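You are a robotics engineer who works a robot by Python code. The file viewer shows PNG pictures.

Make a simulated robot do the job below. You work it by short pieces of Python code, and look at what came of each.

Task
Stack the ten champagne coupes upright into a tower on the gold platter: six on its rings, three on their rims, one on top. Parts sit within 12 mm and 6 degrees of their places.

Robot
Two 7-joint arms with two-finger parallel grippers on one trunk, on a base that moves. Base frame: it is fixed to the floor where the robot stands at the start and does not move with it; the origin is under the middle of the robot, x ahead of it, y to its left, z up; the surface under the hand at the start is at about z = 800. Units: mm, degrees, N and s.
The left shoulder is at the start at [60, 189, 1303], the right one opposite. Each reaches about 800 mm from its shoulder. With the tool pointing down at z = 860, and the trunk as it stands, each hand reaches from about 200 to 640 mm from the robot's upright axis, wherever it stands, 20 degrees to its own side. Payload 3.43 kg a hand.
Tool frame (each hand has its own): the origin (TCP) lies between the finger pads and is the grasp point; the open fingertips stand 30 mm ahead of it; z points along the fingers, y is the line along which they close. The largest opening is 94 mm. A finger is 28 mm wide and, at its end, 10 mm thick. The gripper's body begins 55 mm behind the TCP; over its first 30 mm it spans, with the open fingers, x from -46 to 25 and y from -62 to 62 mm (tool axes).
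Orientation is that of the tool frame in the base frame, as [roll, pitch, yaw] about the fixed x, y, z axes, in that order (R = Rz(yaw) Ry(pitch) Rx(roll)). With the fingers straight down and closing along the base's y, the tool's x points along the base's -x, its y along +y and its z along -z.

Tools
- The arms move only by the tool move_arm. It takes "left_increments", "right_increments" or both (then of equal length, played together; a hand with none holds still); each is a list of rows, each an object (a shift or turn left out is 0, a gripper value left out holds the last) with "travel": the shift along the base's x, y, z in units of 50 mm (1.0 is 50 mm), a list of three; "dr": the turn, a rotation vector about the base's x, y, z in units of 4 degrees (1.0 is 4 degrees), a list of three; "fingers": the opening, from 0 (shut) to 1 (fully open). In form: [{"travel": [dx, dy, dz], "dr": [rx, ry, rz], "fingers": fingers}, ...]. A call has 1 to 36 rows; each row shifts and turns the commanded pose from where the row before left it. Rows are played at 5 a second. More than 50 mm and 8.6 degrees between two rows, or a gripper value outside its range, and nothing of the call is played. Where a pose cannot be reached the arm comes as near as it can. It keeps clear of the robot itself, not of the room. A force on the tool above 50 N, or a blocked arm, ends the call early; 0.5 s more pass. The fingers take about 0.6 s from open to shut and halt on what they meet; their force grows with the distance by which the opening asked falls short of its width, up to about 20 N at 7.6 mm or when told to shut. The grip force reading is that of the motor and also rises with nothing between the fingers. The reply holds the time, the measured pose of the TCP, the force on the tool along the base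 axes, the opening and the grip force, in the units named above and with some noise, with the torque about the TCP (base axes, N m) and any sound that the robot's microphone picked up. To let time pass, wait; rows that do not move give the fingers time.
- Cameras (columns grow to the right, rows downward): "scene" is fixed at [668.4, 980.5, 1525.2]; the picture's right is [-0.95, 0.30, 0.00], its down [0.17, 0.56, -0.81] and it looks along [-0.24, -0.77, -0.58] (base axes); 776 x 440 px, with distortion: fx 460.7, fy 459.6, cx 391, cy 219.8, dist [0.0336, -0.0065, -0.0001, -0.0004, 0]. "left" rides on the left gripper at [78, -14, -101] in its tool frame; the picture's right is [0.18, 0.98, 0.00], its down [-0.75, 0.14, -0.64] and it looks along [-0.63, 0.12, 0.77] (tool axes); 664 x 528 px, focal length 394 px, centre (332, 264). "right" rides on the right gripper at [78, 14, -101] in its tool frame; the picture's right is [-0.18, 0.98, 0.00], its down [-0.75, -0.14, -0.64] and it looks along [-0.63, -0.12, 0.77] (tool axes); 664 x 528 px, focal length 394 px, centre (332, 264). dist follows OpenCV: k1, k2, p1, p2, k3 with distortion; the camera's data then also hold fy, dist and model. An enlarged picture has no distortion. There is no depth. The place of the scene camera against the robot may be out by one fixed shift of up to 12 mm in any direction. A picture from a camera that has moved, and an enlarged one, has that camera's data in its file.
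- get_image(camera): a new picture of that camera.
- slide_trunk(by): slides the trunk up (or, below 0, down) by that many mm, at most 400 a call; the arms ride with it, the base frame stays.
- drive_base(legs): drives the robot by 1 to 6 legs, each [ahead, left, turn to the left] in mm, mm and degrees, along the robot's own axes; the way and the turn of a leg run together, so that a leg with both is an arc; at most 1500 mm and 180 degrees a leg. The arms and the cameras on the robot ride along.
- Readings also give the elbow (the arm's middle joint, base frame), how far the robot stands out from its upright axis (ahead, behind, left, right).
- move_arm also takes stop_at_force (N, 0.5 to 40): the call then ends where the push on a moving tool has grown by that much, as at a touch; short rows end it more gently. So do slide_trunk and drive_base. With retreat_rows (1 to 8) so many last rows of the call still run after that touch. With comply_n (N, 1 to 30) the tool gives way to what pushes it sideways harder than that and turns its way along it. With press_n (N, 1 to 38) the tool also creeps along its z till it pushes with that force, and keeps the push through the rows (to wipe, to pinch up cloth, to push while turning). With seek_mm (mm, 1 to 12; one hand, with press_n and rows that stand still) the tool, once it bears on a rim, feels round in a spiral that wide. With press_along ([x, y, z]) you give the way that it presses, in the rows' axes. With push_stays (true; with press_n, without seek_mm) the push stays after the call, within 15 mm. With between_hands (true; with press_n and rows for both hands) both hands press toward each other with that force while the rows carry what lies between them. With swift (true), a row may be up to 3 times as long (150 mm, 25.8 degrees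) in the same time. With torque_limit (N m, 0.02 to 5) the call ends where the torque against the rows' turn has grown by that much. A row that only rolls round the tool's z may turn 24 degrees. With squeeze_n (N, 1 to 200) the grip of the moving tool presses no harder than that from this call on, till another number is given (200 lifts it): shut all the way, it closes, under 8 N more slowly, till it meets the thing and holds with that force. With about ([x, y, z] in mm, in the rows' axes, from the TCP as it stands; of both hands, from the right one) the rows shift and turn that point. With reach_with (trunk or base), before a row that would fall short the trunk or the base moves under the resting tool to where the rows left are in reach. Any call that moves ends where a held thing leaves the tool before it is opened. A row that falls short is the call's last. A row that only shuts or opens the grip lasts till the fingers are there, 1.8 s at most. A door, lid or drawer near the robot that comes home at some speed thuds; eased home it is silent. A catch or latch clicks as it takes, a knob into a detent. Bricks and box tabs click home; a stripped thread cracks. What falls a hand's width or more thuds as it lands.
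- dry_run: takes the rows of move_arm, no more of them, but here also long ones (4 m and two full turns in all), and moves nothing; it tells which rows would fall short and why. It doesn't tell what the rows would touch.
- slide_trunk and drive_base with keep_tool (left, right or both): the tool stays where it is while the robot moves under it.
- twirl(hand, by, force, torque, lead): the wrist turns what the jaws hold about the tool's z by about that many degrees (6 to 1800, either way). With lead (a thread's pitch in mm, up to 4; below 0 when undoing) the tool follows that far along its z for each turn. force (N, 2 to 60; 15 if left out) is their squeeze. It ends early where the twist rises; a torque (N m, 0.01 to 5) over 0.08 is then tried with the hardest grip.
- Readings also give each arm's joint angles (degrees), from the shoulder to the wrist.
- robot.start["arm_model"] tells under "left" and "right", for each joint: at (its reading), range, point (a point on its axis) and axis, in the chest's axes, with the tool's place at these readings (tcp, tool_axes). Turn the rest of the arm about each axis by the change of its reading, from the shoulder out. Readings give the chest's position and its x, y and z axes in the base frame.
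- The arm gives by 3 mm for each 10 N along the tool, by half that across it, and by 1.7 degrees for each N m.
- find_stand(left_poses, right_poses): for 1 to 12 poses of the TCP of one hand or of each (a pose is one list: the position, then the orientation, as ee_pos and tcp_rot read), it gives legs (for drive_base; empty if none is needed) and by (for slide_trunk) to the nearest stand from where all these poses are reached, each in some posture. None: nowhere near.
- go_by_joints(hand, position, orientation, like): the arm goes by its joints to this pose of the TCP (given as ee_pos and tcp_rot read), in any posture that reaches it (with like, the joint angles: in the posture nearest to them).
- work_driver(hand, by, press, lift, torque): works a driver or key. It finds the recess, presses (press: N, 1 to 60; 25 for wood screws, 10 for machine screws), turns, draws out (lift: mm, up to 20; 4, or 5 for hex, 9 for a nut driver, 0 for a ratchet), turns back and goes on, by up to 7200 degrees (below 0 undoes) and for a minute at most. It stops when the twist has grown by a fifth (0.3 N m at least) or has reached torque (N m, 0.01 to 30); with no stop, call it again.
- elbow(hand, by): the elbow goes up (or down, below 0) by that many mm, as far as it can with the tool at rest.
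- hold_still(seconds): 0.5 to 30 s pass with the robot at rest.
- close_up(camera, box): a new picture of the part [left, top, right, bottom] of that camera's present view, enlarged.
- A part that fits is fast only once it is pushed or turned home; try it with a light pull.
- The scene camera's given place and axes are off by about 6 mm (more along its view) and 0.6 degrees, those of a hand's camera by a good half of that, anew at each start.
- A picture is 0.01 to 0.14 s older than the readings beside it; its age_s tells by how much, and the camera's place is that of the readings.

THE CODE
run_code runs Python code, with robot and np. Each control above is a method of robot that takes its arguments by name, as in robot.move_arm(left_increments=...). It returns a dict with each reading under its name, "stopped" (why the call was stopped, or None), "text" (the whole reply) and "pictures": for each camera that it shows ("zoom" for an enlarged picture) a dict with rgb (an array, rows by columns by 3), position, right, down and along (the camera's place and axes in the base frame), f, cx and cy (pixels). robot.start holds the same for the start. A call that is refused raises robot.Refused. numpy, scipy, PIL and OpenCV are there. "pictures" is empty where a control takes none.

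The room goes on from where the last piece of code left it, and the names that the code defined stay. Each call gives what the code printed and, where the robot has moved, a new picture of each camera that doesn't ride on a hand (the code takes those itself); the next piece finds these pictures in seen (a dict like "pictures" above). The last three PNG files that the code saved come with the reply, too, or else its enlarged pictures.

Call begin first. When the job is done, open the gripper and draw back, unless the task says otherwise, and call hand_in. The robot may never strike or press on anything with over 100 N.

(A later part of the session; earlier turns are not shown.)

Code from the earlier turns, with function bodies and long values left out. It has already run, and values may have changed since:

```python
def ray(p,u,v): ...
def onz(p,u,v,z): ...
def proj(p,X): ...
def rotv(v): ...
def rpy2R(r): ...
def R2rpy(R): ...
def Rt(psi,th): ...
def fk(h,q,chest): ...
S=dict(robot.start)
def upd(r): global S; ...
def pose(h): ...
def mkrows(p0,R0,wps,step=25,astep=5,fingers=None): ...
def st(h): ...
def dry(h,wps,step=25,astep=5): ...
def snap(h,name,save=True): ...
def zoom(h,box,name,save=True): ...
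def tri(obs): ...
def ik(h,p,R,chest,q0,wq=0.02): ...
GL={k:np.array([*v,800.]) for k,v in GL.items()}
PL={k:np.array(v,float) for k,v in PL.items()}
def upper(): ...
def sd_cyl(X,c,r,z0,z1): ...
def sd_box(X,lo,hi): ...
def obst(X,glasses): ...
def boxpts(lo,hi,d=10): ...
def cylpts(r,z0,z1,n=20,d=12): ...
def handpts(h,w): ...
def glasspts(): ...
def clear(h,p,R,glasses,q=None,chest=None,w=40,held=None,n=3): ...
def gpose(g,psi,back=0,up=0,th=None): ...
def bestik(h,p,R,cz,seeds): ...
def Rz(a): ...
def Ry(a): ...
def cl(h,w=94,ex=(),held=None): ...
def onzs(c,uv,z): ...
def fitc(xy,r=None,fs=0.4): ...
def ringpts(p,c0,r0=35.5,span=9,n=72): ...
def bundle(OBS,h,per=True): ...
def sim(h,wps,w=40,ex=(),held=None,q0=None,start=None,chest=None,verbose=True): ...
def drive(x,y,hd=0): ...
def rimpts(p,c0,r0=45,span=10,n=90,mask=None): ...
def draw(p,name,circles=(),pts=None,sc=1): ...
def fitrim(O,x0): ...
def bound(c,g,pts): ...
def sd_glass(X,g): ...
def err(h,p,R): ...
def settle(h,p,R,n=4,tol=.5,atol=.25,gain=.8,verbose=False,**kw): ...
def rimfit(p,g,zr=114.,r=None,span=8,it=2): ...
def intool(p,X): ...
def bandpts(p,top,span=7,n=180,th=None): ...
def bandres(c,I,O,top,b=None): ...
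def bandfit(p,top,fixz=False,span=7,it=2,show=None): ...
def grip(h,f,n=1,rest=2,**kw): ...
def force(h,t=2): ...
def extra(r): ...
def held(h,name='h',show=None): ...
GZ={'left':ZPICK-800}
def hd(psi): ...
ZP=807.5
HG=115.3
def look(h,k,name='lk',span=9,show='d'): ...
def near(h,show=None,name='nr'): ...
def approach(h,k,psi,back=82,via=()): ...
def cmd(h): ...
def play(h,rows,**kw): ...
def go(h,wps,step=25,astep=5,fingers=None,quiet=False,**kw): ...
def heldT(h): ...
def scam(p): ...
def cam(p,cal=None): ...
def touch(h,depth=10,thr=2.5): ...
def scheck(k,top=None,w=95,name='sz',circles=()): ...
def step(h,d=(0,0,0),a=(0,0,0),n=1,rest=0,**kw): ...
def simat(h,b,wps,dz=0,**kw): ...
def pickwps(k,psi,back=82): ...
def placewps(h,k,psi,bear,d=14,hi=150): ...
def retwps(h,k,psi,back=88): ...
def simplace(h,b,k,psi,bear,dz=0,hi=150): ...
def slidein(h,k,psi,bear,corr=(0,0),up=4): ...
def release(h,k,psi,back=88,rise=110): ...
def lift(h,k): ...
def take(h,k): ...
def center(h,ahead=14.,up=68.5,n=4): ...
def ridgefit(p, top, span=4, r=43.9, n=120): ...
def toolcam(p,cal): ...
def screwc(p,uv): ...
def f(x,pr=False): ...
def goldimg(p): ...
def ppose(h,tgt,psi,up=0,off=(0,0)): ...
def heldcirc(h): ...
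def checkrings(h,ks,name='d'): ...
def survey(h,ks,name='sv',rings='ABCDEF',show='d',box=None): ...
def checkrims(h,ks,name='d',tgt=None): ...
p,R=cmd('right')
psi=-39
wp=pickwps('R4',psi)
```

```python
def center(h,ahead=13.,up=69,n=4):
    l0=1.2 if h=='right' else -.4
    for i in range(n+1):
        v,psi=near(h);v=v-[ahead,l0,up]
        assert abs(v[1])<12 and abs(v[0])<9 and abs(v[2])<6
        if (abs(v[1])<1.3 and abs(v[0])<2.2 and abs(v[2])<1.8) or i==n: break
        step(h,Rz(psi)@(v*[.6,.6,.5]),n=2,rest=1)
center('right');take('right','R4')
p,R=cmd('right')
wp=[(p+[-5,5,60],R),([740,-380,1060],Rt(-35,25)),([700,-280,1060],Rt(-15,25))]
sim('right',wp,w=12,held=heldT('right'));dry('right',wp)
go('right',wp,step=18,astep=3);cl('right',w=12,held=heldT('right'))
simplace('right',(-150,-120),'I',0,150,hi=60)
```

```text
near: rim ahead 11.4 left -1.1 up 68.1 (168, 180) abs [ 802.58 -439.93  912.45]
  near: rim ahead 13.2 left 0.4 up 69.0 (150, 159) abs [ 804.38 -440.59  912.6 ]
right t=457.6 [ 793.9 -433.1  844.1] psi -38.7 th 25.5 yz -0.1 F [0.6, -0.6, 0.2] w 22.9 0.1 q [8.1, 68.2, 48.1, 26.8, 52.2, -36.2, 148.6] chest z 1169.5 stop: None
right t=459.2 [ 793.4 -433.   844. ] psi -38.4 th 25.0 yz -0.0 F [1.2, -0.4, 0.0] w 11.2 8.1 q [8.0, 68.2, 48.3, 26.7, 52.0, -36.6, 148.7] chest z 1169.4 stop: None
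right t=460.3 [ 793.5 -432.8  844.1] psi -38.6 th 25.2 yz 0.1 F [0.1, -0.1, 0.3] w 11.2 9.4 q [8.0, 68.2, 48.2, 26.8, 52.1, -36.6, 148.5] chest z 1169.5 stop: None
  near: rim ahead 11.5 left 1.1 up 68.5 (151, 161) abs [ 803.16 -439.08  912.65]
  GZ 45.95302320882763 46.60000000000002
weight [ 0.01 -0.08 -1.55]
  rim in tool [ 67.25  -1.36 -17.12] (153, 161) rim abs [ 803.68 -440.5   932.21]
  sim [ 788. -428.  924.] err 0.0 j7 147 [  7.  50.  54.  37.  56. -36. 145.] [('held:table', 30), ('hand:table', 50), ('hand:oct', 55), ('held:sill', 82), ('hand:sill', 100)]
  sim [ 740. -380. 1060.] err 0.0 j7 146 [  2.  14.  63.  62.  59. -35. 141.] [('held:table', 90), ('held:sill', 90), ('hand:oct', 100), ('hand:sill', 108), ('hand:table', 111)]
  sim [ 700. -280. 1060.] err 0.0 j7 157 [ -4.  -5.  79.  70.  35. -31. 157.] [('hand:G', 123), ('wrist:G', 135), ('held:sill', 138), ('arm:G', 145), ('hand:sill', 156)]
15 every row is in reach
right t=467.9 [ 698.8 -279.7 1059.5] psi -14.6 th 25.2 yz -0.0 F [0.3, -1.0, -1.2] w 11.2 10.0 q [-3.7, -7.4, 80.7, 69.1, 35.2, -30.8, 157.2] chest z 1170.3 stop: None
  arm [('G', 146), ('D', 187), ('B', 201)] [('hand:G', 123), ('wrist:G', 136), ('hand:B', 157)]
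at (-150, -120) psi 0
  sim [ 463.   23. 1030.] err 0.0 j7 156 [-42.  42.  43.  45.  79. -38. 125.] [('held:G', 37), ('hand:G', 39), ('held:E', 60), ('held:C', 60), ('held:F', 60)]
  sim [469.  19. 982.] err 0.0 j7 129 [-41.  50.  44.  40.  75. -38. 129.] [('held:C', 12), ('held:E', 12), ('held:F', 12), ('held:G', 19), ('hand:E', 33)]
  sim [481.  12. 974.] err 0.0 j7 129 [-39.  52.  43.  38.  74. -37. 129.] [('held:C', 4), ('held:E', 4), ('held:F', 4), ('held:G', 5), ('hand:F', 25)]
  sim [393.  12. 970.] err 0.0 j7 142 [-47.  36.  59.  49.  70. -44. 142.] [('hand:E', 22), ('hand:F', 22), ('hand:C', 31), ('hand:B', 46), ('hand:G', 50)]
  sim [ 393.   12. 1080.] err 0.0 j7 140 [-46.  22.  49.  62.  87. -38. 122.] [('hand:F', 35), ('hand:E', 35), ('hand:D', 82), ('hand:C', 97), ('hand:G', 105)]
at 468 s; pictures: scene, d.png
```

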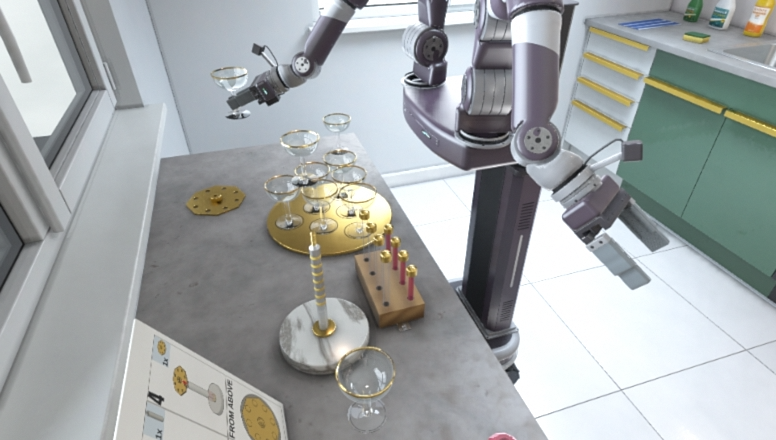

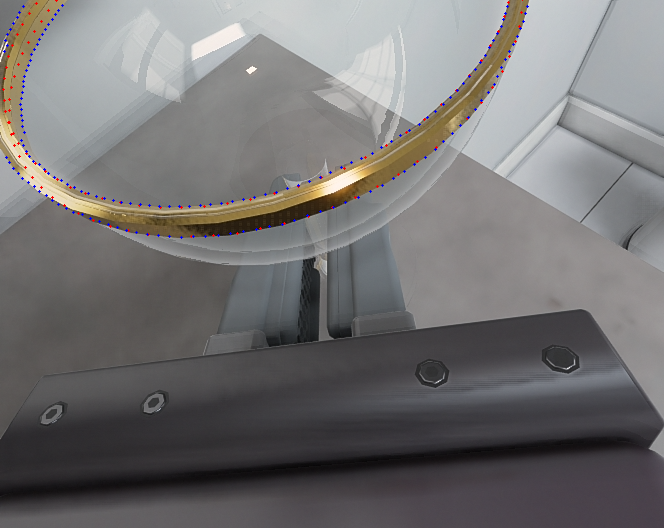

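```python
drive(-150,-125);st('right');held('right');psi=0;bear=160
w2=placewps('right','I',psi,bear,d=16,hi=60)
wp=[([400,-120,1050],Rt(-5,25)),([420,20,1040],Rt(0,25))]
sim('right',wp+w2,w=12,held=heldT('right'));dry('right',wp+w2+retwps('right','I',psi))
go('right',wp+w2[:1],step=18,astep=3);go('right',w2[1:2],step=8);cl('right',w=12,held=heldT('right'))
checkrims('right','BCEF');scheck('I',circles=heldcirc('right'));
```

```text
base [-150.4, -121.0, 0.9] None
right t=470.0 [ 428.9 -331.1 1058.8] psi -14.7 th 25.3 yz 0.1 F [-1.1, 0.5, -1.2] w 11.2 10.5 q [-3.6, -7.3, 80.7, 69.0, 35.2, -30.8, 157.2] chest z 1170.0 stop: None
  rim in tool [ 67.97  -2.01 -16.43] (131, 193) rim abs [ 443.17 -332.66 1127.26]
  sim [ 400. -120. 1050.] err 0.0 j7 156 [-34.   6.  71.  67.  62. -41. 144.] [('held:D', 81), ('held:E', 83), ('held:R1', 101), ('hand:D', 102), ('held:B', 103)]
  sim [ 420.   20. 1040.] err 0.0 j7 143 [-46.  31.  52.  51.  78. -42. 129.] [('held:E', 71), ('held:F', 71), ('held:G', 74), ('held:D', 77), ('held:C', 80)]
  sim [ 459.   21. 1030.] err 0.0 j7 128 [-43.  41.  45.  45.  79. -38. 125.] [('hand:G', 46), ('held:G', 47), ('held:F', 60), ('held:E', 60), ('held:C', 60)]
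  sim [466.  18. 982.] err 0.0 j7 129 [-42.  49.  46.  39.  75. -38. 129.] [('held:C', 12), ('held:E', 12), ('held:F', 12), ('held:G', 21), ('hand:E', 33)]
  sim [481.  12. 974.] err 0.0 j7 129 [-40.  52.  43.  37.  75. -37. 128.] [('held:C', 4), ('held:E', 4), ('held:F', 4), ('held:G', 5), ('hand:E', 25)]
29 every row is in reach
right t=475.1 [ 457.2   20.3 1030.9] psi -0.1 th 25.2 yz -0.2 F [-0.6, -0.1, -1.8] w 11.2 10.1 q [-41.9, 38.6, 47.3, 45.4, 78.5, -38.6, 126.1] chest z 1170.0 stop: None
right t=476.9 [465.2  16.2 983.4] psi -0.1 th 25.2 yz -0.1 F [-0.5, 0.9, -1.3] w 11.2 10.2 q [-41.0, 46.5, 47.8, 39.7, 74.5, -38.6, 130.4] chest z 1170.0 stop: None
  arm [('F', 160), ('E', 162), ('D', 197)] [('held:E', 14), ('held:C', 14), ('held:F', 14)]
   rim B [-0.27  2.36] 37
   rim C [-0.42  1.62] 26
   rim E [-1.38  0.86] 26
   rim F [0.81 0.32] 21
at 477 s; pictures: scene, d.png, sz.png
```

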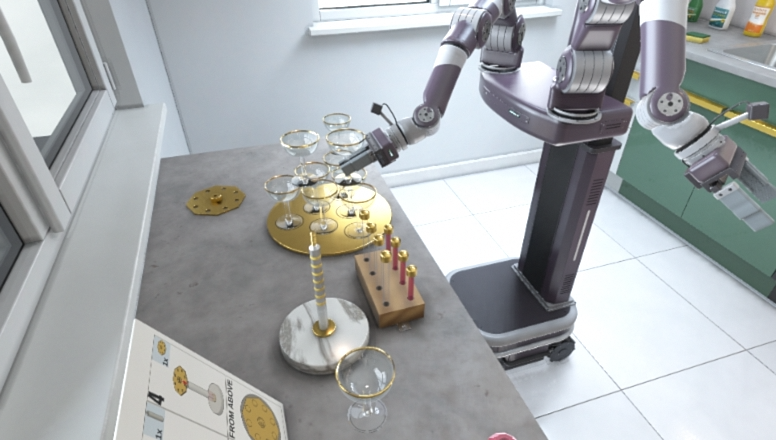

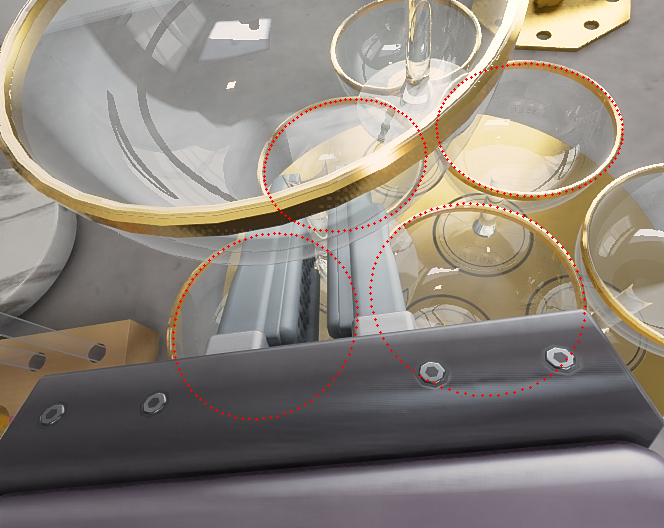

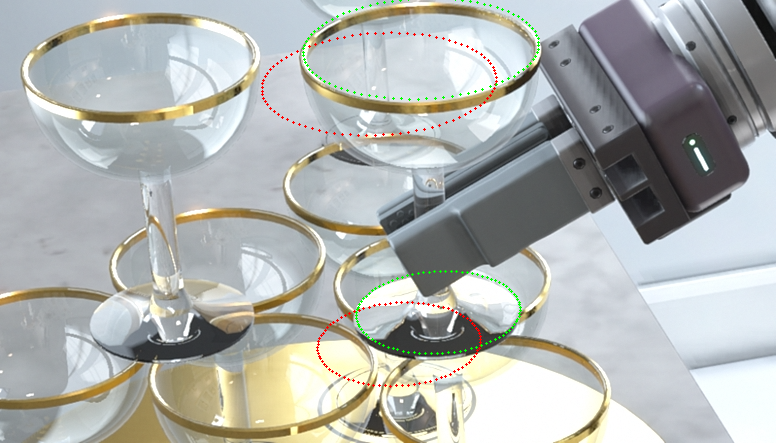

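```python
r=slidein('right','I',psi,bear,(-.4,.8),up=6)
if not r['stopped']:
    touch('right',depth=11,thr=2.0);print(err('right',*ppose('right',PL['I'],psi)))
checkrims('right','BCEF');scheck('I',circles=[(GL[k]+[0,0,HG-1.5],44,(0,0,255)) for k in'CEFG']);
```

```text
right t=479.2 [479.4  13.  976.9] psi -0.1 th 25.2 yz -0.1 F [0.3, -1.0, -1.0] w 11.2 9.9 q [-39.5, 49.9, 45.4, 37.6, 74.4, -37.3, 129.2] chest z 1170.0 stop: None
  err [ 1.52  0.21 -1.32] [-0.13  0.    0.13]
   >> stopped in row 20 (right hand): the force on the tool changed by as much as was asked; the commanded pose now lies on the row's line, as far along as the tool got
  touch [-0.1  -0.05 -1.33] -> [0.38 0.53 0.94] [478.7  13.2 969. ]
(array([ 2.62, -0.79,  0.58]), array([-0.17,  0.2 , -0.16]))
   rim B [1.65 1.29] 38
   rim C [1.65 1.41] 26
   rim E [-0.13  0.54] 23
   rim F [-0.03  1.22] 20
at 487 s; pictures: scene, d.png, sz.png
```

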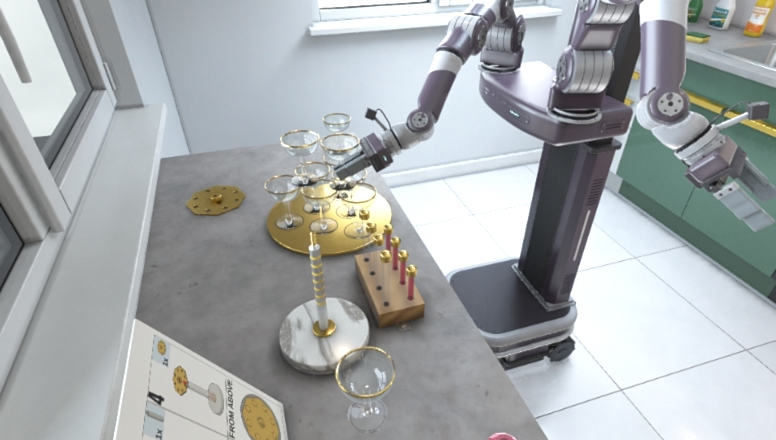

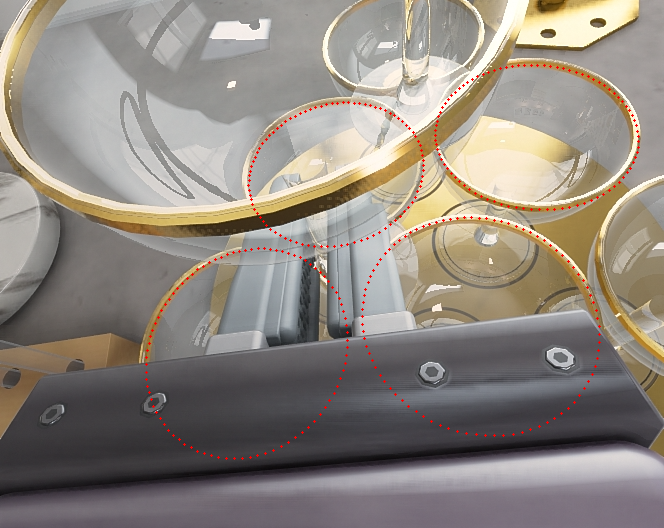

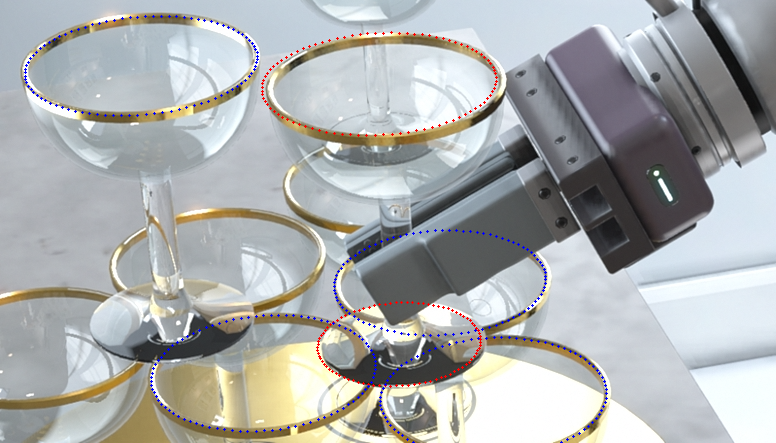

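```python
ok=release('right','I',psi,back=92,rise=0)
scheck('I',circles=[(GL[k]+[0,0,HG-1.5],44,(0,0,255)) for k in'BCDEFG']);snap('right','rr');print(ok)
```

```text
right t=488.2 [478.6  13.2 969.4] psi 0.2 th 25.1 yz -0.0 F [-0.2, -0.3, 0.0] w 20.2 0.1 q [-39.6, 50.8, 45.5, 37.0, 74.1, -37.5, 129.7] chest z 1170.0 stop: None
right t=489.2 [478.4  13.6 969.2] psi 0.2 th 25.2 yz -0.0 F [0.3, -0.4, -0.1] w 47.4 0.1 q [-39.7, 50.9, 45.4, 37.1, 74.3, -37.5, 129.5] chest z 1170.0 stop: None
10 every row is in reach
right t=493.6 [387.3  13.  969. ] psi 0.2 th 25.2 yz -0.0 F [0.6, 0.0, 0.2] w 47.4 0.1 q [-47.4, 33.8, 61.7, 47.7, 71.1, -45.4, 141.4] chest z 1170.0 stop: None
True
at 494 s; pictures: scene, sz.png, rr.png
```

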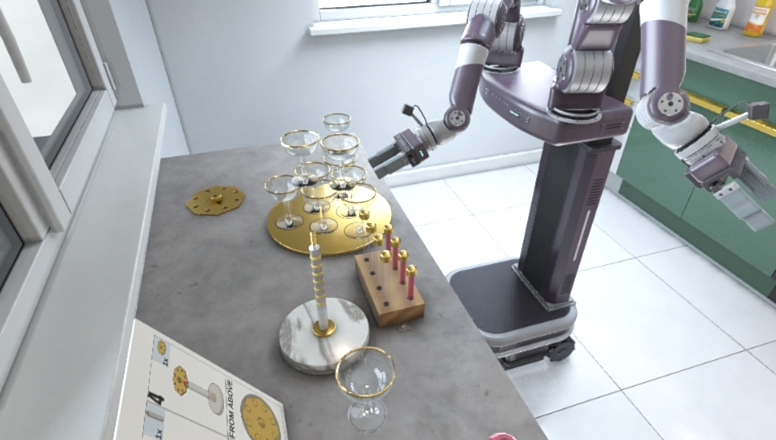

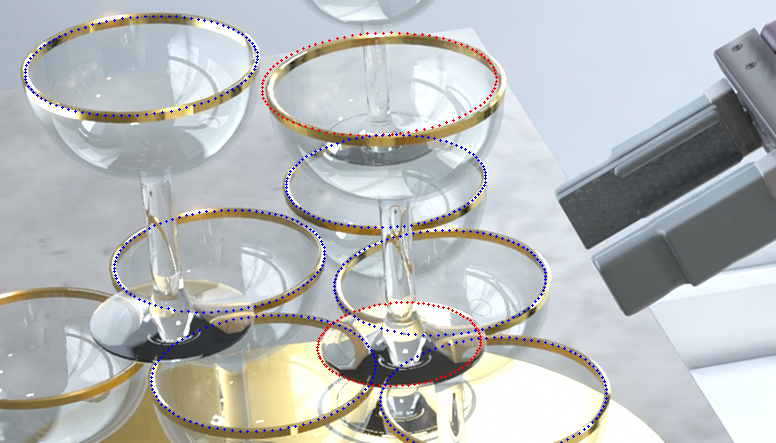

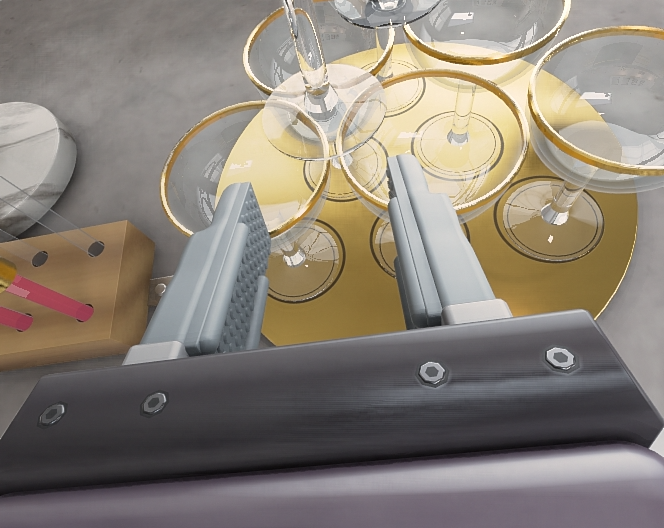

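```python
p,R=cmd('right')
wp=[(p+[-15,0,100],Rt(0,28)),([420,-30,1150],Rt(-3,36))]
sim('right',wp,w=94);dry('right',wp)
go('right',wp[:1],step=18,astep=3);go('right',wp[1:],step=18,astep=3,fingers=1)
o=survey('right','GIBDE',show='d0')
psi=-50
wp=[([370,-200,1120],Rt(-25,33))]+pickwps('R1',psi);sim('right',wp,w=47);dry('right',wp)
```

```text
sim [ 372.   13. 1069.] err 0.0 j7 139 [-49.  18.  56.  61.  84. -42. 127.] [('hand:E', 37), ('hand:F', 38), ('hand:I', 47), ('hand:D', 68), ('hand:B', 108)]
  sim [ 420.  -30. 1150.] err 0.0 j7 123 [-40.  19.  37.  66. 109. -36.  96.] [('hand:I', 56), ('hand:G', 124), ('hand:F', 133), ('hand:E', 133), ('hand:D', 144)]
10 every row is in reach
right t=495.3 [ 371.    11.9 1068.7] psi 0.2 th 28.0 yz 0.1 F [-0.5, 0.3, 0.2] w 47.4 0.0 q [-48.5, 17.2, 56.8, 61.0, 83.2, -42.2, 127.5] chest z 1170.0 stop: None
right t=496.9 [ 420.6  -29.  1149.6] psi -3.0 th 36.1 yz 0.2 F [-0.2, -0.3, 0.1] w 93.5 0.2 q [-39.6, 17.9, 37.0, 66.8, 109.1, -36.0, 95.7] chest z 1169.9 stop: None
  ring offset [2.76 2.4 ] 4
   G [577.14 -33.28] vs plan [1.37 1.62] 43
   I [491.21  13.43] vs plan [-1.49  2.03] 40
   B [552.09 -82.73] vs plan [ 2.49 -0.23] 40
   D [ 468.52 -132.39] vs plan [ 1.02 -0.39] 27
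   E [464.82 -36.53] vs plan [-0.18 -0.13] 39
  sim [ 370. -200. 1120.] err 0.0 j7 122 [-31.  -3.  56.  82.  95. -44. 122.] [('hand:I', 81), ('hand:G', 126), ('hand:D', 172), ('hand:E', 184), ('hand:F', 197)]
  sim [ 347. -331.  986.] err 0.0 j7 147 [-19.  10.  70.  73.  89. -51. 147.] [('hand:R1', 68), ('hand:D', 125), ('hand:table', 157), ('hand:I', 175), ('hand:E', 183)]
  sim [ 355. -340.  904.] err 0.0 j7 160 [-19.  30.  74.  57.  79. -60. 160.] [('hand:R1', 25), ('hand:table', 79), ('hand:D', 113), ('hand:platter', 126), ('wrist:D', 150)]
  sim [ 358. -344.  844.] err 0.0 j7 163 [-18.  45.  72.  48.  76. -60. 163.] [('hand:table', 19), ('hand:R1', 24), ('hand:platter', 100), ('wrist:table', 102), ('arm:table', 112)]
  sim [ 411. -407.  844.] err 0.0 j7 162 [ -7.  51.  65.  42.  68. -55. 157.] [('hand:R1', 7), ('hand:table', 19), ('wrist:table', 78), ('arm:table', 88), ('wrist:R1', 96)]
27 every row is in reach
at 497 s; pictures: scene, d0.png
```

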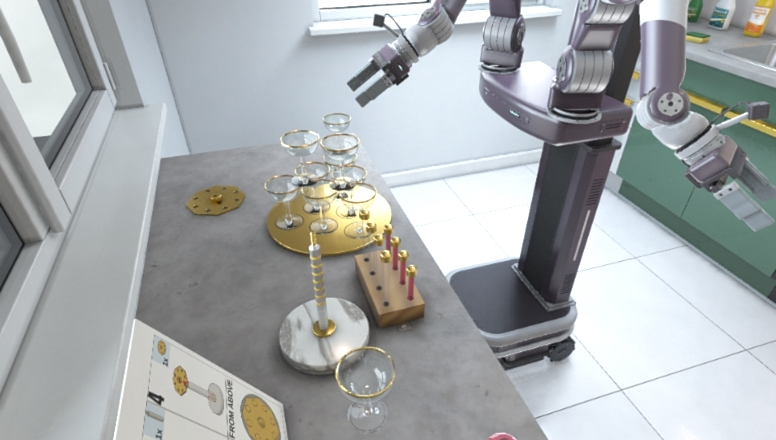

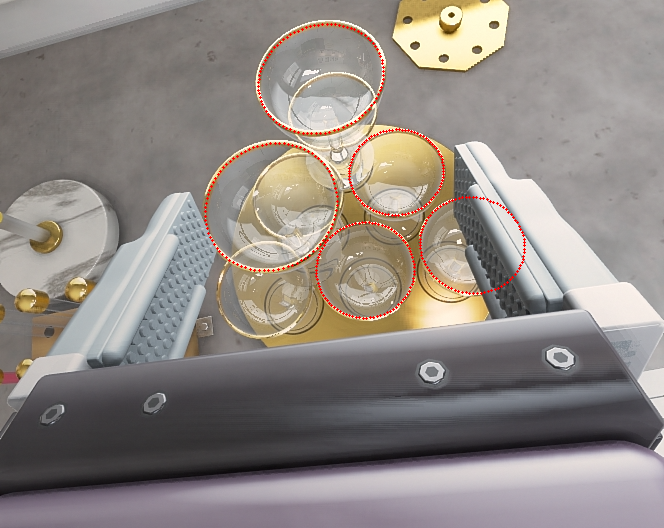

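```python
GL['G'][:2]=[576,-34];GL['I'][:2]=[490.8,12.7];PL['H'][:2]=[494.3,-83.2]
go('right',wp[:2],step=20,astep=3);cl('right');X=look('right','R1')
```

```text
right t=502.0 [ 347.2 -330.2  987.1] psi -50.0 th 33.0 yz 0.2 F [0.4, -1.0, 1.0] w 93.5 0.0 q [-18.3, 9.6, 69.2, 74.3, 88.5, -51.6, 147.2] chest z 1168.8 stop: None
  arm [('D', 215), ('I', 245), ('E', 246)] [('hand:R1', 75), ('hand:D', 126), ('hand:table', 159)]
  look R1 free (array([ 419.44, -415.6 ,  912.91]), 327, 360) fixz (array([ 419.51, -415.66,  912.8 ]), 327, 360) was [ 418.1  -415.73  797.5 ]
at 502 s; pictures: scene, d.png
```

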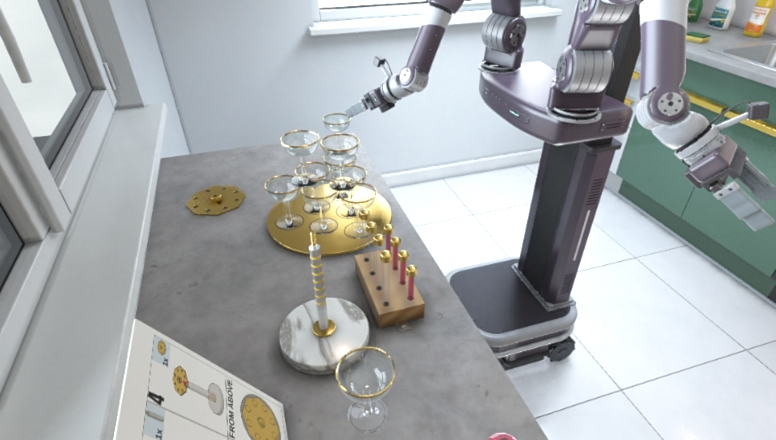

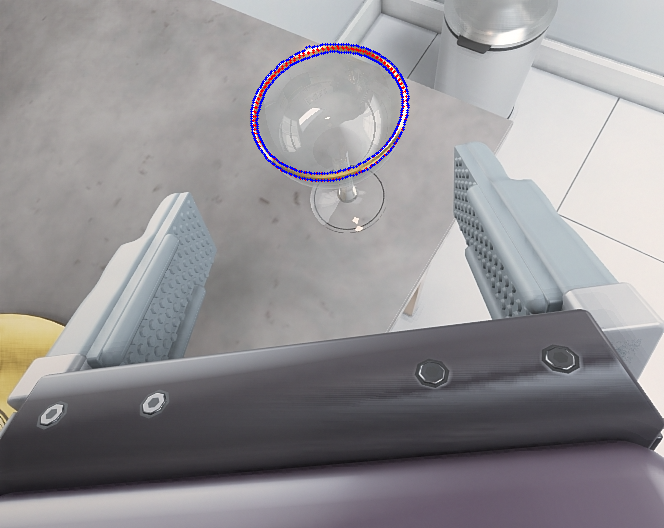

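```python
GL['R1'][:2]=[419.3,-415.6]
v=approach('right','R1',psi)
assert v is not None and not S['stopped']
center('right');take('right','R1')
p,R=cmd('right');psi=3;bear=-125
w2=placewps('right','H',psi,bear,d=16,hi=60)
wp=[(p+[0,0,60],R),([410,-380,1035],Rt(-40,25)),([440,-180,1040],Rt(-3,25))]
q=sim('right',wp+w2,w=12,held=heldT('right'));sim('right',retwps('right','H',psi),start=w2[-1],q0=q,w=47);dry('right',wp+w2+retwps('right','H',psi)[:1])
```

```text
right t=505.0 [ 368.2 -353.6  844.7] psi -50.5 th 24.8 yz 0.1 F [-0.5, 0.0, 0.6] w 47.3 0.0 q [-15.9, 45.4, 70.9, 47.1, 75.3, -59.8, 162.3] chest z 1168.8 stop: None
  arm [('table', 106), ('D', 140), ('platter', 152)] [('hand:table', 19), ('hand:R1', 34), ('wrist:table', 95)]
right t=508.3 [ 414.4 -408.1  844. ] psi -50.0 th 24.8 yz 0.1 F [0.1, -0.6, -0.2] w 47.3 0.0 q [-6.2, 50.8, 65.5, 41.7, 68.3, -55.0, 157.4] chest z 1168.8 stop: None
  arm [('table', 88), ('R1', 105), ('D', 126)] [('hand:R1', 5), ('hand:table', 19), ('wrist:table', 77)]
  near: rim ahead 9.0 left -0.4 up 68.4 (164, 188) abs [ 419.86 -415.28  912.36]
  near: rim ahead 9.0 left -0.4 up 68.4 (163, 188) abs [ 419.86 -415.28  912.36]
  near: rim ahead 14.4 left 0.6 up 66.8 (153, 191) abs [ 420.13 -416.83  912.12]
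  near: rim ahead 13.0 left -0.4 up 70.8 (146, 167) abs [ 419.56 -416.66  913.72]
  near: rim ahead 14.3 left 2.8 up 68.2 (149, 175) abs [ 419.93 -416.48  913.62]
  near: rim ahead 12.2 left 1.7 up 68.3 (155, 171) abs [ 420.17 -415.48  913.41]
right t=512.7 [ 410.9 -407.7  845.5] psi -50.1 th 25.1 yz 0.2 F [-0.1, 0.2, -0.6] w 23.1 0.1 q [-6.2, 50.3, 66.0, 42.1, 68.2, -54.9, 157.8] chest z 1168.8 stop: None
right t=514.3 [ 413.  -407.3  843.7] psi -49.9 th 25.0 yz 0.0 F [1.2, 0.3, 0.3] w 11.9 7.0 q [-6.2, 50.5, 66.0, 41.9, 68.1, -55.0, 157.9] chest z 1168.8 stop: None
right t=515.0 [ 412.8 -407.1  843.7] psi -49.9 th 24.8 yz 0.1 F [-0.5, -0.7, -0.2] w 11.9 11.7 q [-6.3, 50.5, 65.9, 41.9, 68.2, -55.0, 157.8] chest z 1170.2 stop: None
  near: rim ahead 12.3 left 1.8 up 71.1 (150, 168) abs [ 422.12 -415.37  914.79]
  GZ 43.4065198262756 46.200000000000045
weight [-0.12  0.08 -1.15]
  rim in tool [ 68.06  -2.81 -17.83] (117, 168) rim abs [ 420.89 -414.88  932.56]
  sim [ 411. -407.  924.] err 0.0 j7 156 [ -7.  33.  68.  53.  71. -54. 153.] [('held:table', 31), ('hand:table', 50), ('wrist:table', 108), ('arm:table', 118), ('wrist:D', 122)]
  sim [ 410. -380. 1035.] err 0.0 j7 152 [ -8.   8.  69.  69.  68. -47. 146.] [('held:table', 93), ('hand:table', 113), ('hand:D', 130), ('wrist:D', 147), ('arm:D', 157)]
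  sim [ 440. -180. 1040.] err 0.0 j7 153 [-22.   7.  73.  63.  44. -34. 153.] [('held:D', 71), ('hand:D', 91), ('held:B', 93), ('held:E', 96), ('held:G', 114)]
  sim [ 470. -103. 1028.] err 0.0 j7 152 [-28.  22.  64.  53.  48. -31. 147.] [('hand:G', 43), ('held:I', 43), ('held:G', 44), ('hand:I', 49), ('held:D', 60)]
  sim [475. -96. 980.] err 0.0 j7 151 [-28.  31.  64.  47.  45. -33. 151.] [('held:B', 12), ('held:E', 12), ('held:D', 12), ('held:I', 16), ('held:G', 17)]
  sim [484. -83. 972.] err 0.0 j7 150 [-29.  37.  60.  44.  48. -33. 149.] [('held:G', 2), ('held:I', 3), ('held:B', 4), ('held:E', 4), ('held:D', 4)]
  sim [396. -88. 968.] err 0.0 j7 158 [-35.  19.  75.  57.  46. -42. 158.] [('hand:E', 20), ('hand:D', 20), ('hand:B', 29), ('hand:I', 29), ('hand:C', 45)]
  sim [ 396.  -88. 1078.] err 0.0 j7 156 [-35.   5.  61.  73.  63. -31. 137.] [('hand:D', 34), ('hand:E', 34), ('hand:I', 44), ('hand:F', 81), ('hand:B', 95)]
28 every row is in reach
at 518 s; pictures: scene, d.png
```

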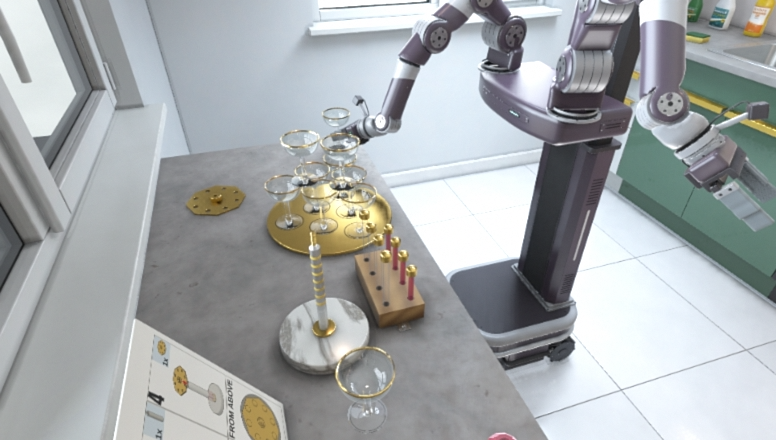

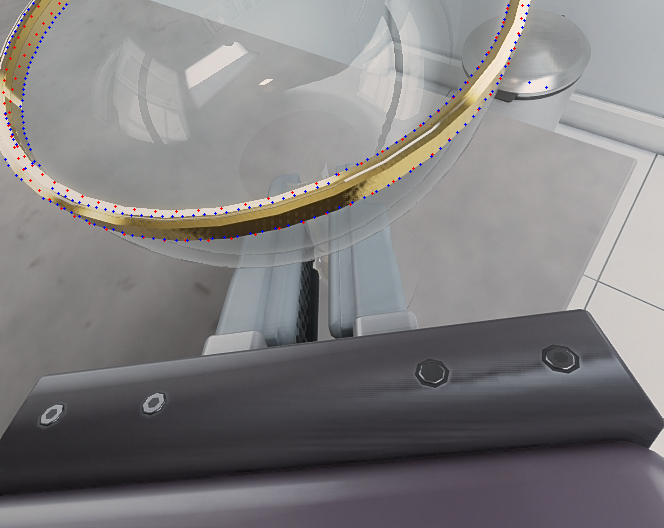

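```python
GZ['right']=45.6
w2=placewps('right','H',psi,bear,d=16,hi=60)
go('right',wp,step=18,astep=3);v=held('right');go('right',w2[:1],step=12,astep=3);go('right',w2[1:2],step=8);cl('right',w=12,held=heldT('right'))
checkrims('right','BCDE');scheck('H',circles=heldcirc('right'));
```

```text
right t=523.3 [ 441.1 -179.3 1040. ] psi -3.1 th 25.3 yz 0.1 F [1.1, 0.1, -0.8] w 11.9 11.3 q [-21.6, 6.1, 73.3, 63.5, 44.5, -33.6, 152.1] chest z 1170.2 stop: None
  rim in tool [ 67.52  -2.96 -15.15] (112, 229) rim abs [ 456.4  -177.06 1107.51]
right t=525.3 [ 467.7 -103.5 1028.1] psi 3.2 th 24.8 yz -0.1 F [0.5, -0.2, -0.7] w 11.9 11.6 q [-27.4, 20.0, 65.7, 53.5, 47.7, -31.2, 147.9] chest z 1170.2 stop: None
right t=527.3 [474.3 -96.  979.4] psi 3.1 th 25.0 yz -0.1 F [-0.4, -0.7, -0.7] w 11.9 11.0 q [-27.9, 29.5, 65.8, 46.7, 45.2, -33.4, 151.4] chest z 1169.8 stop: None
  arm [('I', 145), ('D', 152), ('E', 158)] [('held:B', 11), ('held:D', 11), ('held:E', 11)]
   rim B [2.84 0.37] 20
   rim C [2.47 2.61] 24
   rim D [2.12 1.35] 24
   rim E [1.58 0.62] 17
at 527 s; pictures: scene, d.png, sz.png
```

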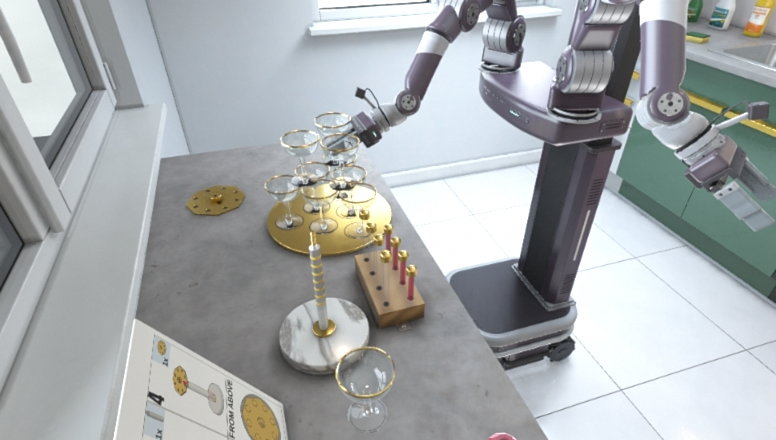

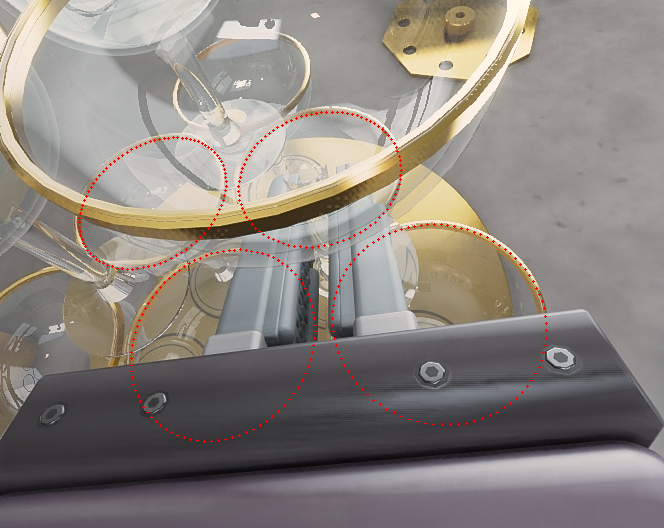

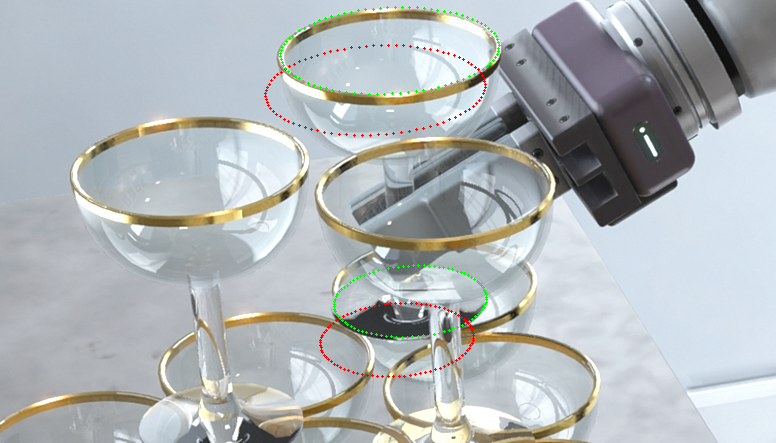

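```python
r=slidein('right','H',psi,bear,(0,-.3),up=6)
if not r['stopped']:
    touch('right',depth=11,thr=2.0);print(err('right',*ppose('right',PL['H'],psi)))
checkrims('right','BCDE');scheck('H',circles=[(GL[k]+[0,0,HG-1.5],44,(0,0,255)) for k in'GI']);
```

```text
right t=529.7 [485.  -84.1 975.8] psi 3.0 th 25.0 yz -0.0 F [-0.2, -0.6, -1.4] w 11.9 11.7 q [-28.7, 34.2, 62.0, 44.4, 48.0, -32.8, 148.8] chest z 1169.8 stop: None
  err [-1.24  0.53 -0.9 ] [-0.03 -0.2   0.01]
   >> stopped in row 19 (right hand): the force on the tool changed by as much as was asked; the commanded pose now lies on the row's line, as far along as the tool got
  touch [-0.19  0.18 -1.25] -> [0.31 0.65 1.04] [484.7 -82.2 968.9]
(array([-0.94, -1.07, -0.  ]), array([-0.04, -0.  , -0.09]))
   rim B [0.87 0.95] 22
   rim C [0.97 2.01] 25
   rim D [-0.54  1.81] 26
   rim E [-1.92  1.82] 20
at 537 s; pictures: scene, d.png, sz.png
```

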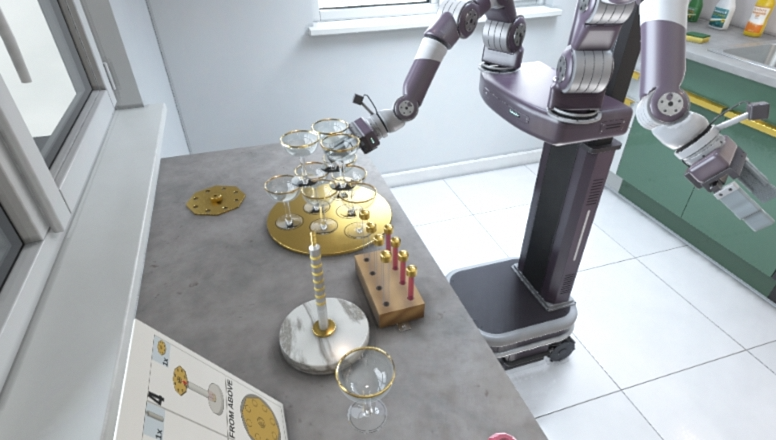

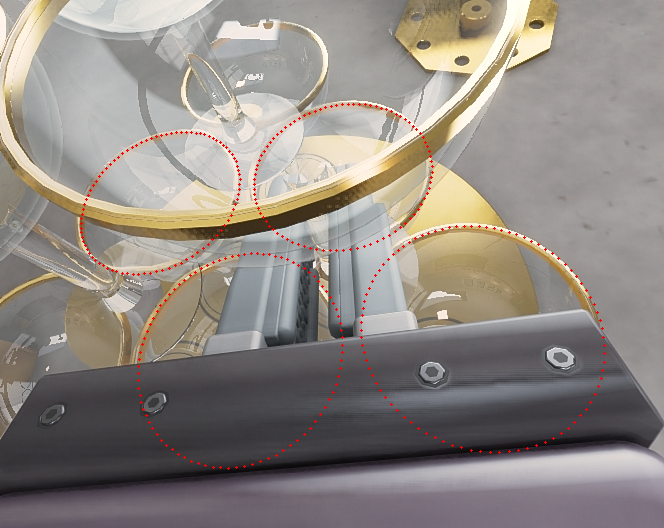

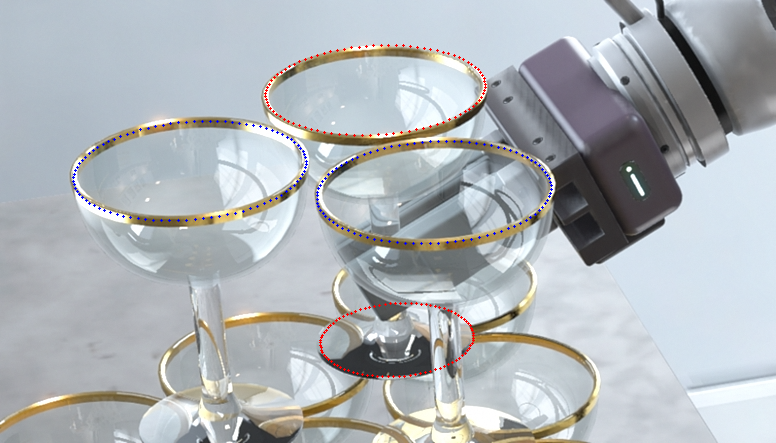

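```python
ok=release('right','H',psi,back=95,rise=0)
if ok:
    p,R=cmd('right')
    wp=[(p+[-15,0,110],Rt(0,28)),([430,-40,1165],Rt(-3,37))]
    sim('right',wp,w=94);dry('right',wp)
    go('right',wp[:1],step=18,astep=3);go('right',wp[1:],step=18,astep=3,fingers=1)
    o=survey('right','GHI',show='d0')
    scheck('H',w=130,circles=[(GL[k]+[0,0,HG-1.5],44,(0,0,255)) for k in'ABCDEFGI'])
```

```text
right t=538.0 [484.  -82.  969.2] psi 2.9 th 24.9 yz 0.0 F [-0.5, -0.1, -0.5] w 20.6 0.0 q [-28.7, 35.3, 62.0, 43.6, 47.7, -33.0, 149.2] chest z 1169.8 stop: None
right t=539.0 [483.8 -81.6 969.1] psi 2.9 th 25.0 yz 0.1 F [0.1, 0.7, -0.2] w 47.1 0.2 q [-28.8, 35.3, 61.9, 43.7, 47.8, -33.0, 149.1] chest z 1169.8 stop: None
10 every row is in reach
right t=543.3 [388.7 -86.6 969.4] psi 2.9 th 24.9 yz 0.1 F [0.1, -0.1, 0.6] w 47.1 0.1 q [-35.5, 16.1, 77.5, 57.9, 46.7, -42.9, 157.5] chest z 1170.1 stop: None
  sim [ 375.  -87. 1079.] err 0.0 j7 155 [-38.   1.  65.  74.  67. -36. 139.] [('hand:D', 37), ('hand:E', 37), ('hand:I', 41), ('hand:H', 47), ('hand:F', 67)]
  sim [ 430.  -40. 1165.] err 0.0 j7 134 [-38.  22.  28.  70. 113. -35.  91.] [('hand:I', 55), ('hand:H', 62), ('hand:G', 124), ('hand:E', 141), ('hand:D', 142)]
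10 every row is in reach
right t=545.2 [ 371.3  -88.4 1079.2] psi -0.1 th 28.1 yz -0.0 F [-0.2, -0.4, -1.3] w 47.1 0.1 q [-37.8, -0.3, 65.8, 75.1, 67.0, -36.8, 138.7] chest z 1170.1 stop: None
right t=547.1 [ 430.   -39.9 1164.8] psi -3.1 th 37.1 yz 0.1 F [0.3, -1.0, 0.7] w 94.1 0.0 q [-37.6, 20.7, 28.6, 71.1, 112.2, -34.8, 91.6] chest z 1170.0 stop: None
  ring offset [3.67 2.66] 2
   G [576.92 -33.12] vs plan [1.16 1.78] 42
   H [496.41 -82.64] vs plan [2.11 0.56] 39
   I [491.85  12.75] vs plan [-0.85  1.35] 38
at 547 s; pictures: scene, d0.png, sz.png
```

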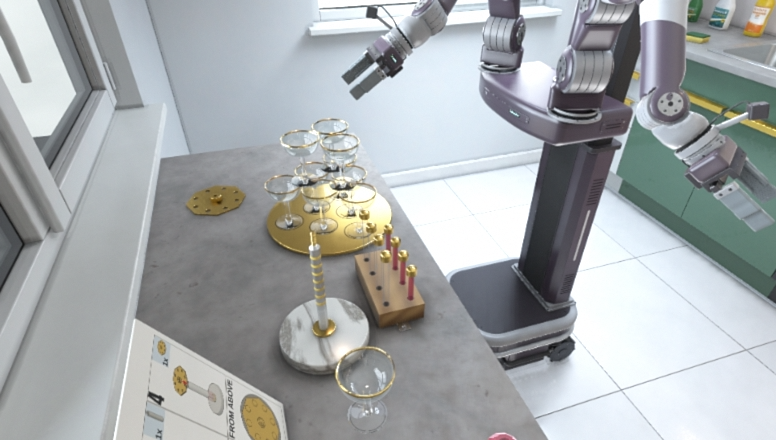

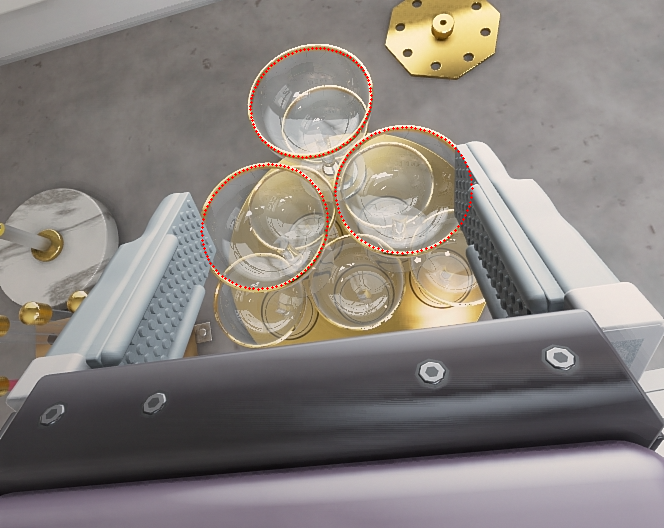

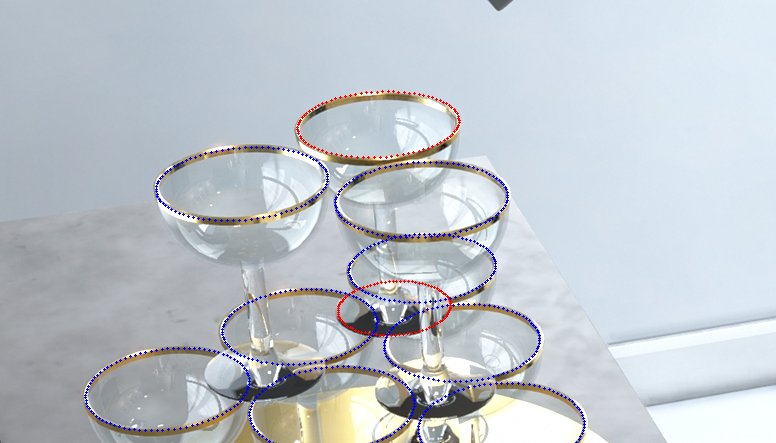

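```python
GL['G'][:2]=[576.2,-33.8];GL['H'][:2]=[495.2,-83];GL['I'][:2]=[491,12.6];PL['J']=np.array([521.3,-35,ZP+2*HG])
sh=np.array([-90,-310,0.]);wp=[([370,-90,1165],Rt(-10,35))]
for a in(5,-20,-45,-70,-90):
    wp.append((sh+480*hd(a)+[0,0,1130],Rt(a-35,33)))
sim('right',wp,w=94);dry('right',wp)
go('right',wp,step=30,astep=5)
print(S['stands out'])
drive(-70,510);st('left');st('right');psi=13
bx,by,_=S['robot x, y, heading'];sh=np.array([bx+60,by+189,0]);wp=[]
for a in(65,40,15,-10):
    wp.append((sh+480*hd(a)+[0,0,1100],Rt(a+35,33)))
sim('left',wp+pickwps('L2',psi),w=47);dry('left',wp)
```

```text
sim [ 370.  -90. 1165.] err 0.0 j7 108 [-40.   5.  39.  83. 103. -40. 108.] [('hand:I', 98), ('hand:H', 100), ('hand:G', 137), ('hand:E', 213), ('hand:D', 213)]
  sim [ 388. -268. 1130.] err 0.0 j7 123 [-21.  -1.  49.  87.  91. -41. 123.] [('hand:H', 93), ('hand:I', 115), ('hand:G', 158), ('hand:D', 186), ('hand:E', 204)]
  sim [ 361. -474. 1130.] err 0.0 j7 124 [  4.  -1.  49.  87.  91. -41. 123.] [('hand:H', 140), ('hand:D', 192), ('hand:G', 216), ('hand:I', 216), ('hand:B', 234)]
  sim [ 249. -649. 1130.] err 0.0 j7 124 [ 29.  -1.  49.  87.  91. -41. 123.] [('hand:H', 295), ('hand:table', 302), ('hand:D', 308), ('wrist:H', 310), ('arm:H', 320)]
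  sim [  74. -761. 1130.] err 0.0 j7 124 [ 54.  -1.  49.  87.  91. -41. 123.] [('hand:table', 323), ('wrist:table', 399), ('arm:table', 409), ('wrist:H', 434), ('arm:H', 444)]
  sim [ -90. -790. 1130.] err 0.0 j7 124 [ 74.  -1.  49.  87.  91. -41. 123.] [('hand:table', 404), ('wrist:table', 437), ('arm:table', 447), ('arm:D', 530), ('arm:H', 533)]
46 every row is in reach
right t=556.0 [ -88.6 -788.5 1131.4] psi -124.9 th 33.1 yz -0.2 F [-0.4, -0.2, 0.8] w 94.1 0.1 q [74.7, -1.8, 49.2, 88.1, 90.5, -40.8, 123.6] chest z 1170.9 stop: None
[252.0, 251.0, 724.0, 725.0]
base [-65.3, 516.4, 0.2] None
left t=560.0 [  -3.6 1185.  1099.5] psi 124.2 th 33.0 yz 0.2 F [0.3, 0.5, 0.5] w 93.6 0.0 q [72.4, 11.3, 33.3, 100.8, 79.5, -41.9, 138.5] chest z 1171.0 stop: None
right t=560.0 [  -9.3 -145.3 1129.6] psi -125.3 th 32.8 yz -0.2 F [0.3, 0.1, -0.1] w 94.1 0.1 q [74.7, -1.7, 49.2, 88.0, 90.5, -40.8, 123.6] chest z 1171.0 stop: None
  sim [ 198. 1140. 1100.] err 0.0 j7 140 [ 48.  12.  33. 100.  80. -42. 138.] [('hand:table', 289), ('wrist:table', 366), ('arm:table', 376), ('wrist:pink', 386), ('arm:pink', 396)]
  sim [ 362. 1014. 1100.] err 0.0 j7 139 [ 23.  13.  33. 100.  81. -42. 138.] [('hand:table', 272), ('hand:pink', 286), ('wrist:pink', 308), ('arm:pink', 318), ('hand:card', 340)]
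  sim [ 458.  830. 1100.] err 0.0 j7 139 [ -2.  13.  33.  99.  81. -42. 137.] [('hand:pink', 223), ('hand:card', 242), ('hand:L2', 250), ('hand:table', 272), ('wrist:pink', 284)]
  sim [ 467.  622. 1100.] err 0.0 j7 139 [-27.  13.  32.  99.  80. -42. 137.] [('hand:L2', 165), ('hand:pink', 203), ('hand:pinsC', 205), ('hand:pinsP', 225), ('hand:post', 233)]
  sim [465. 521. 986.] err 0.0 j7 153 [-37.  30.  41.  85.  67. -44. 153.] [('hand:L2', 68), ('hand:pinsP', 86), ('hand:pinsC', 96), ('hand:pink', 134), ('hand:block', 142)]
  sim [477. 524. 904.] err 0.0 j7 165 [-37.  46.  46.  72.  57. -55. 165.] [('hand:L2', 25), ('hand:block', 75), ('hand:pink', 78), ('hand:pinsP', 79), ('hand:table', 79)]
  sim [482. 525. 844.] err 0.0 j7 167 [-36.  59.  44.  63.  56. -56. 167.] [('hand:table', 19), ('hand:L2', 24), ('hand:block', 61), ('hand:marble', 67), ('hand:pink', 73)]
  sim [562. 543. 844.] err 0.0 j7 166 [-28.  69.  34.  52.  54. -48. 158.] [('hand:L2', 7), ('hand:table', 19), ('hand:marble', 50), ('hand:block', 64), ('hand:pink', 73)]
36 every row is in reach
at 560 s; pictures: scene
```

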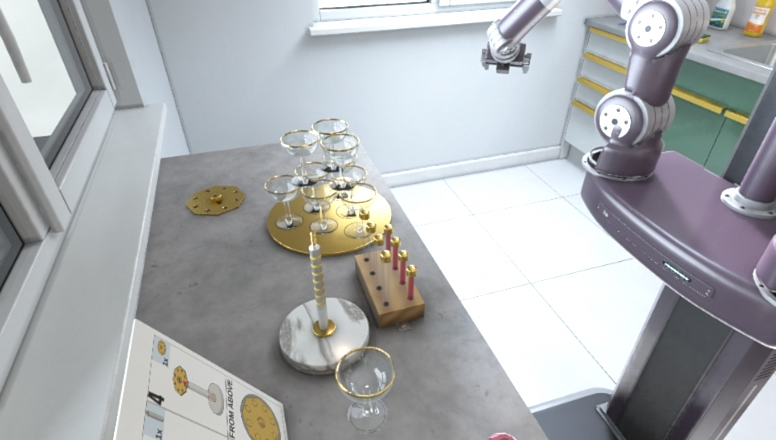

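```python
go('left',[(sh+470*hd(65)+[0,0,1110],Rt(95,30)),(sh+440*hd(52)+[0,0,1110],Rt(75,25))],step=30,astep=5);snap('left','lv')
```

```text
left t=563.6 [ 263.5 1052.1 1110.2] psi 75.0 th 25.0 yz 0.2 F [-0.2, 0.0, -0.8] w 93.6 0.0 q [35.5, -4.1, 47.1, 109.4, 53.2, -45.5, 156.1] chest z 1170.6 stop: None
at 564 s; pictures: scene, lv.png
```

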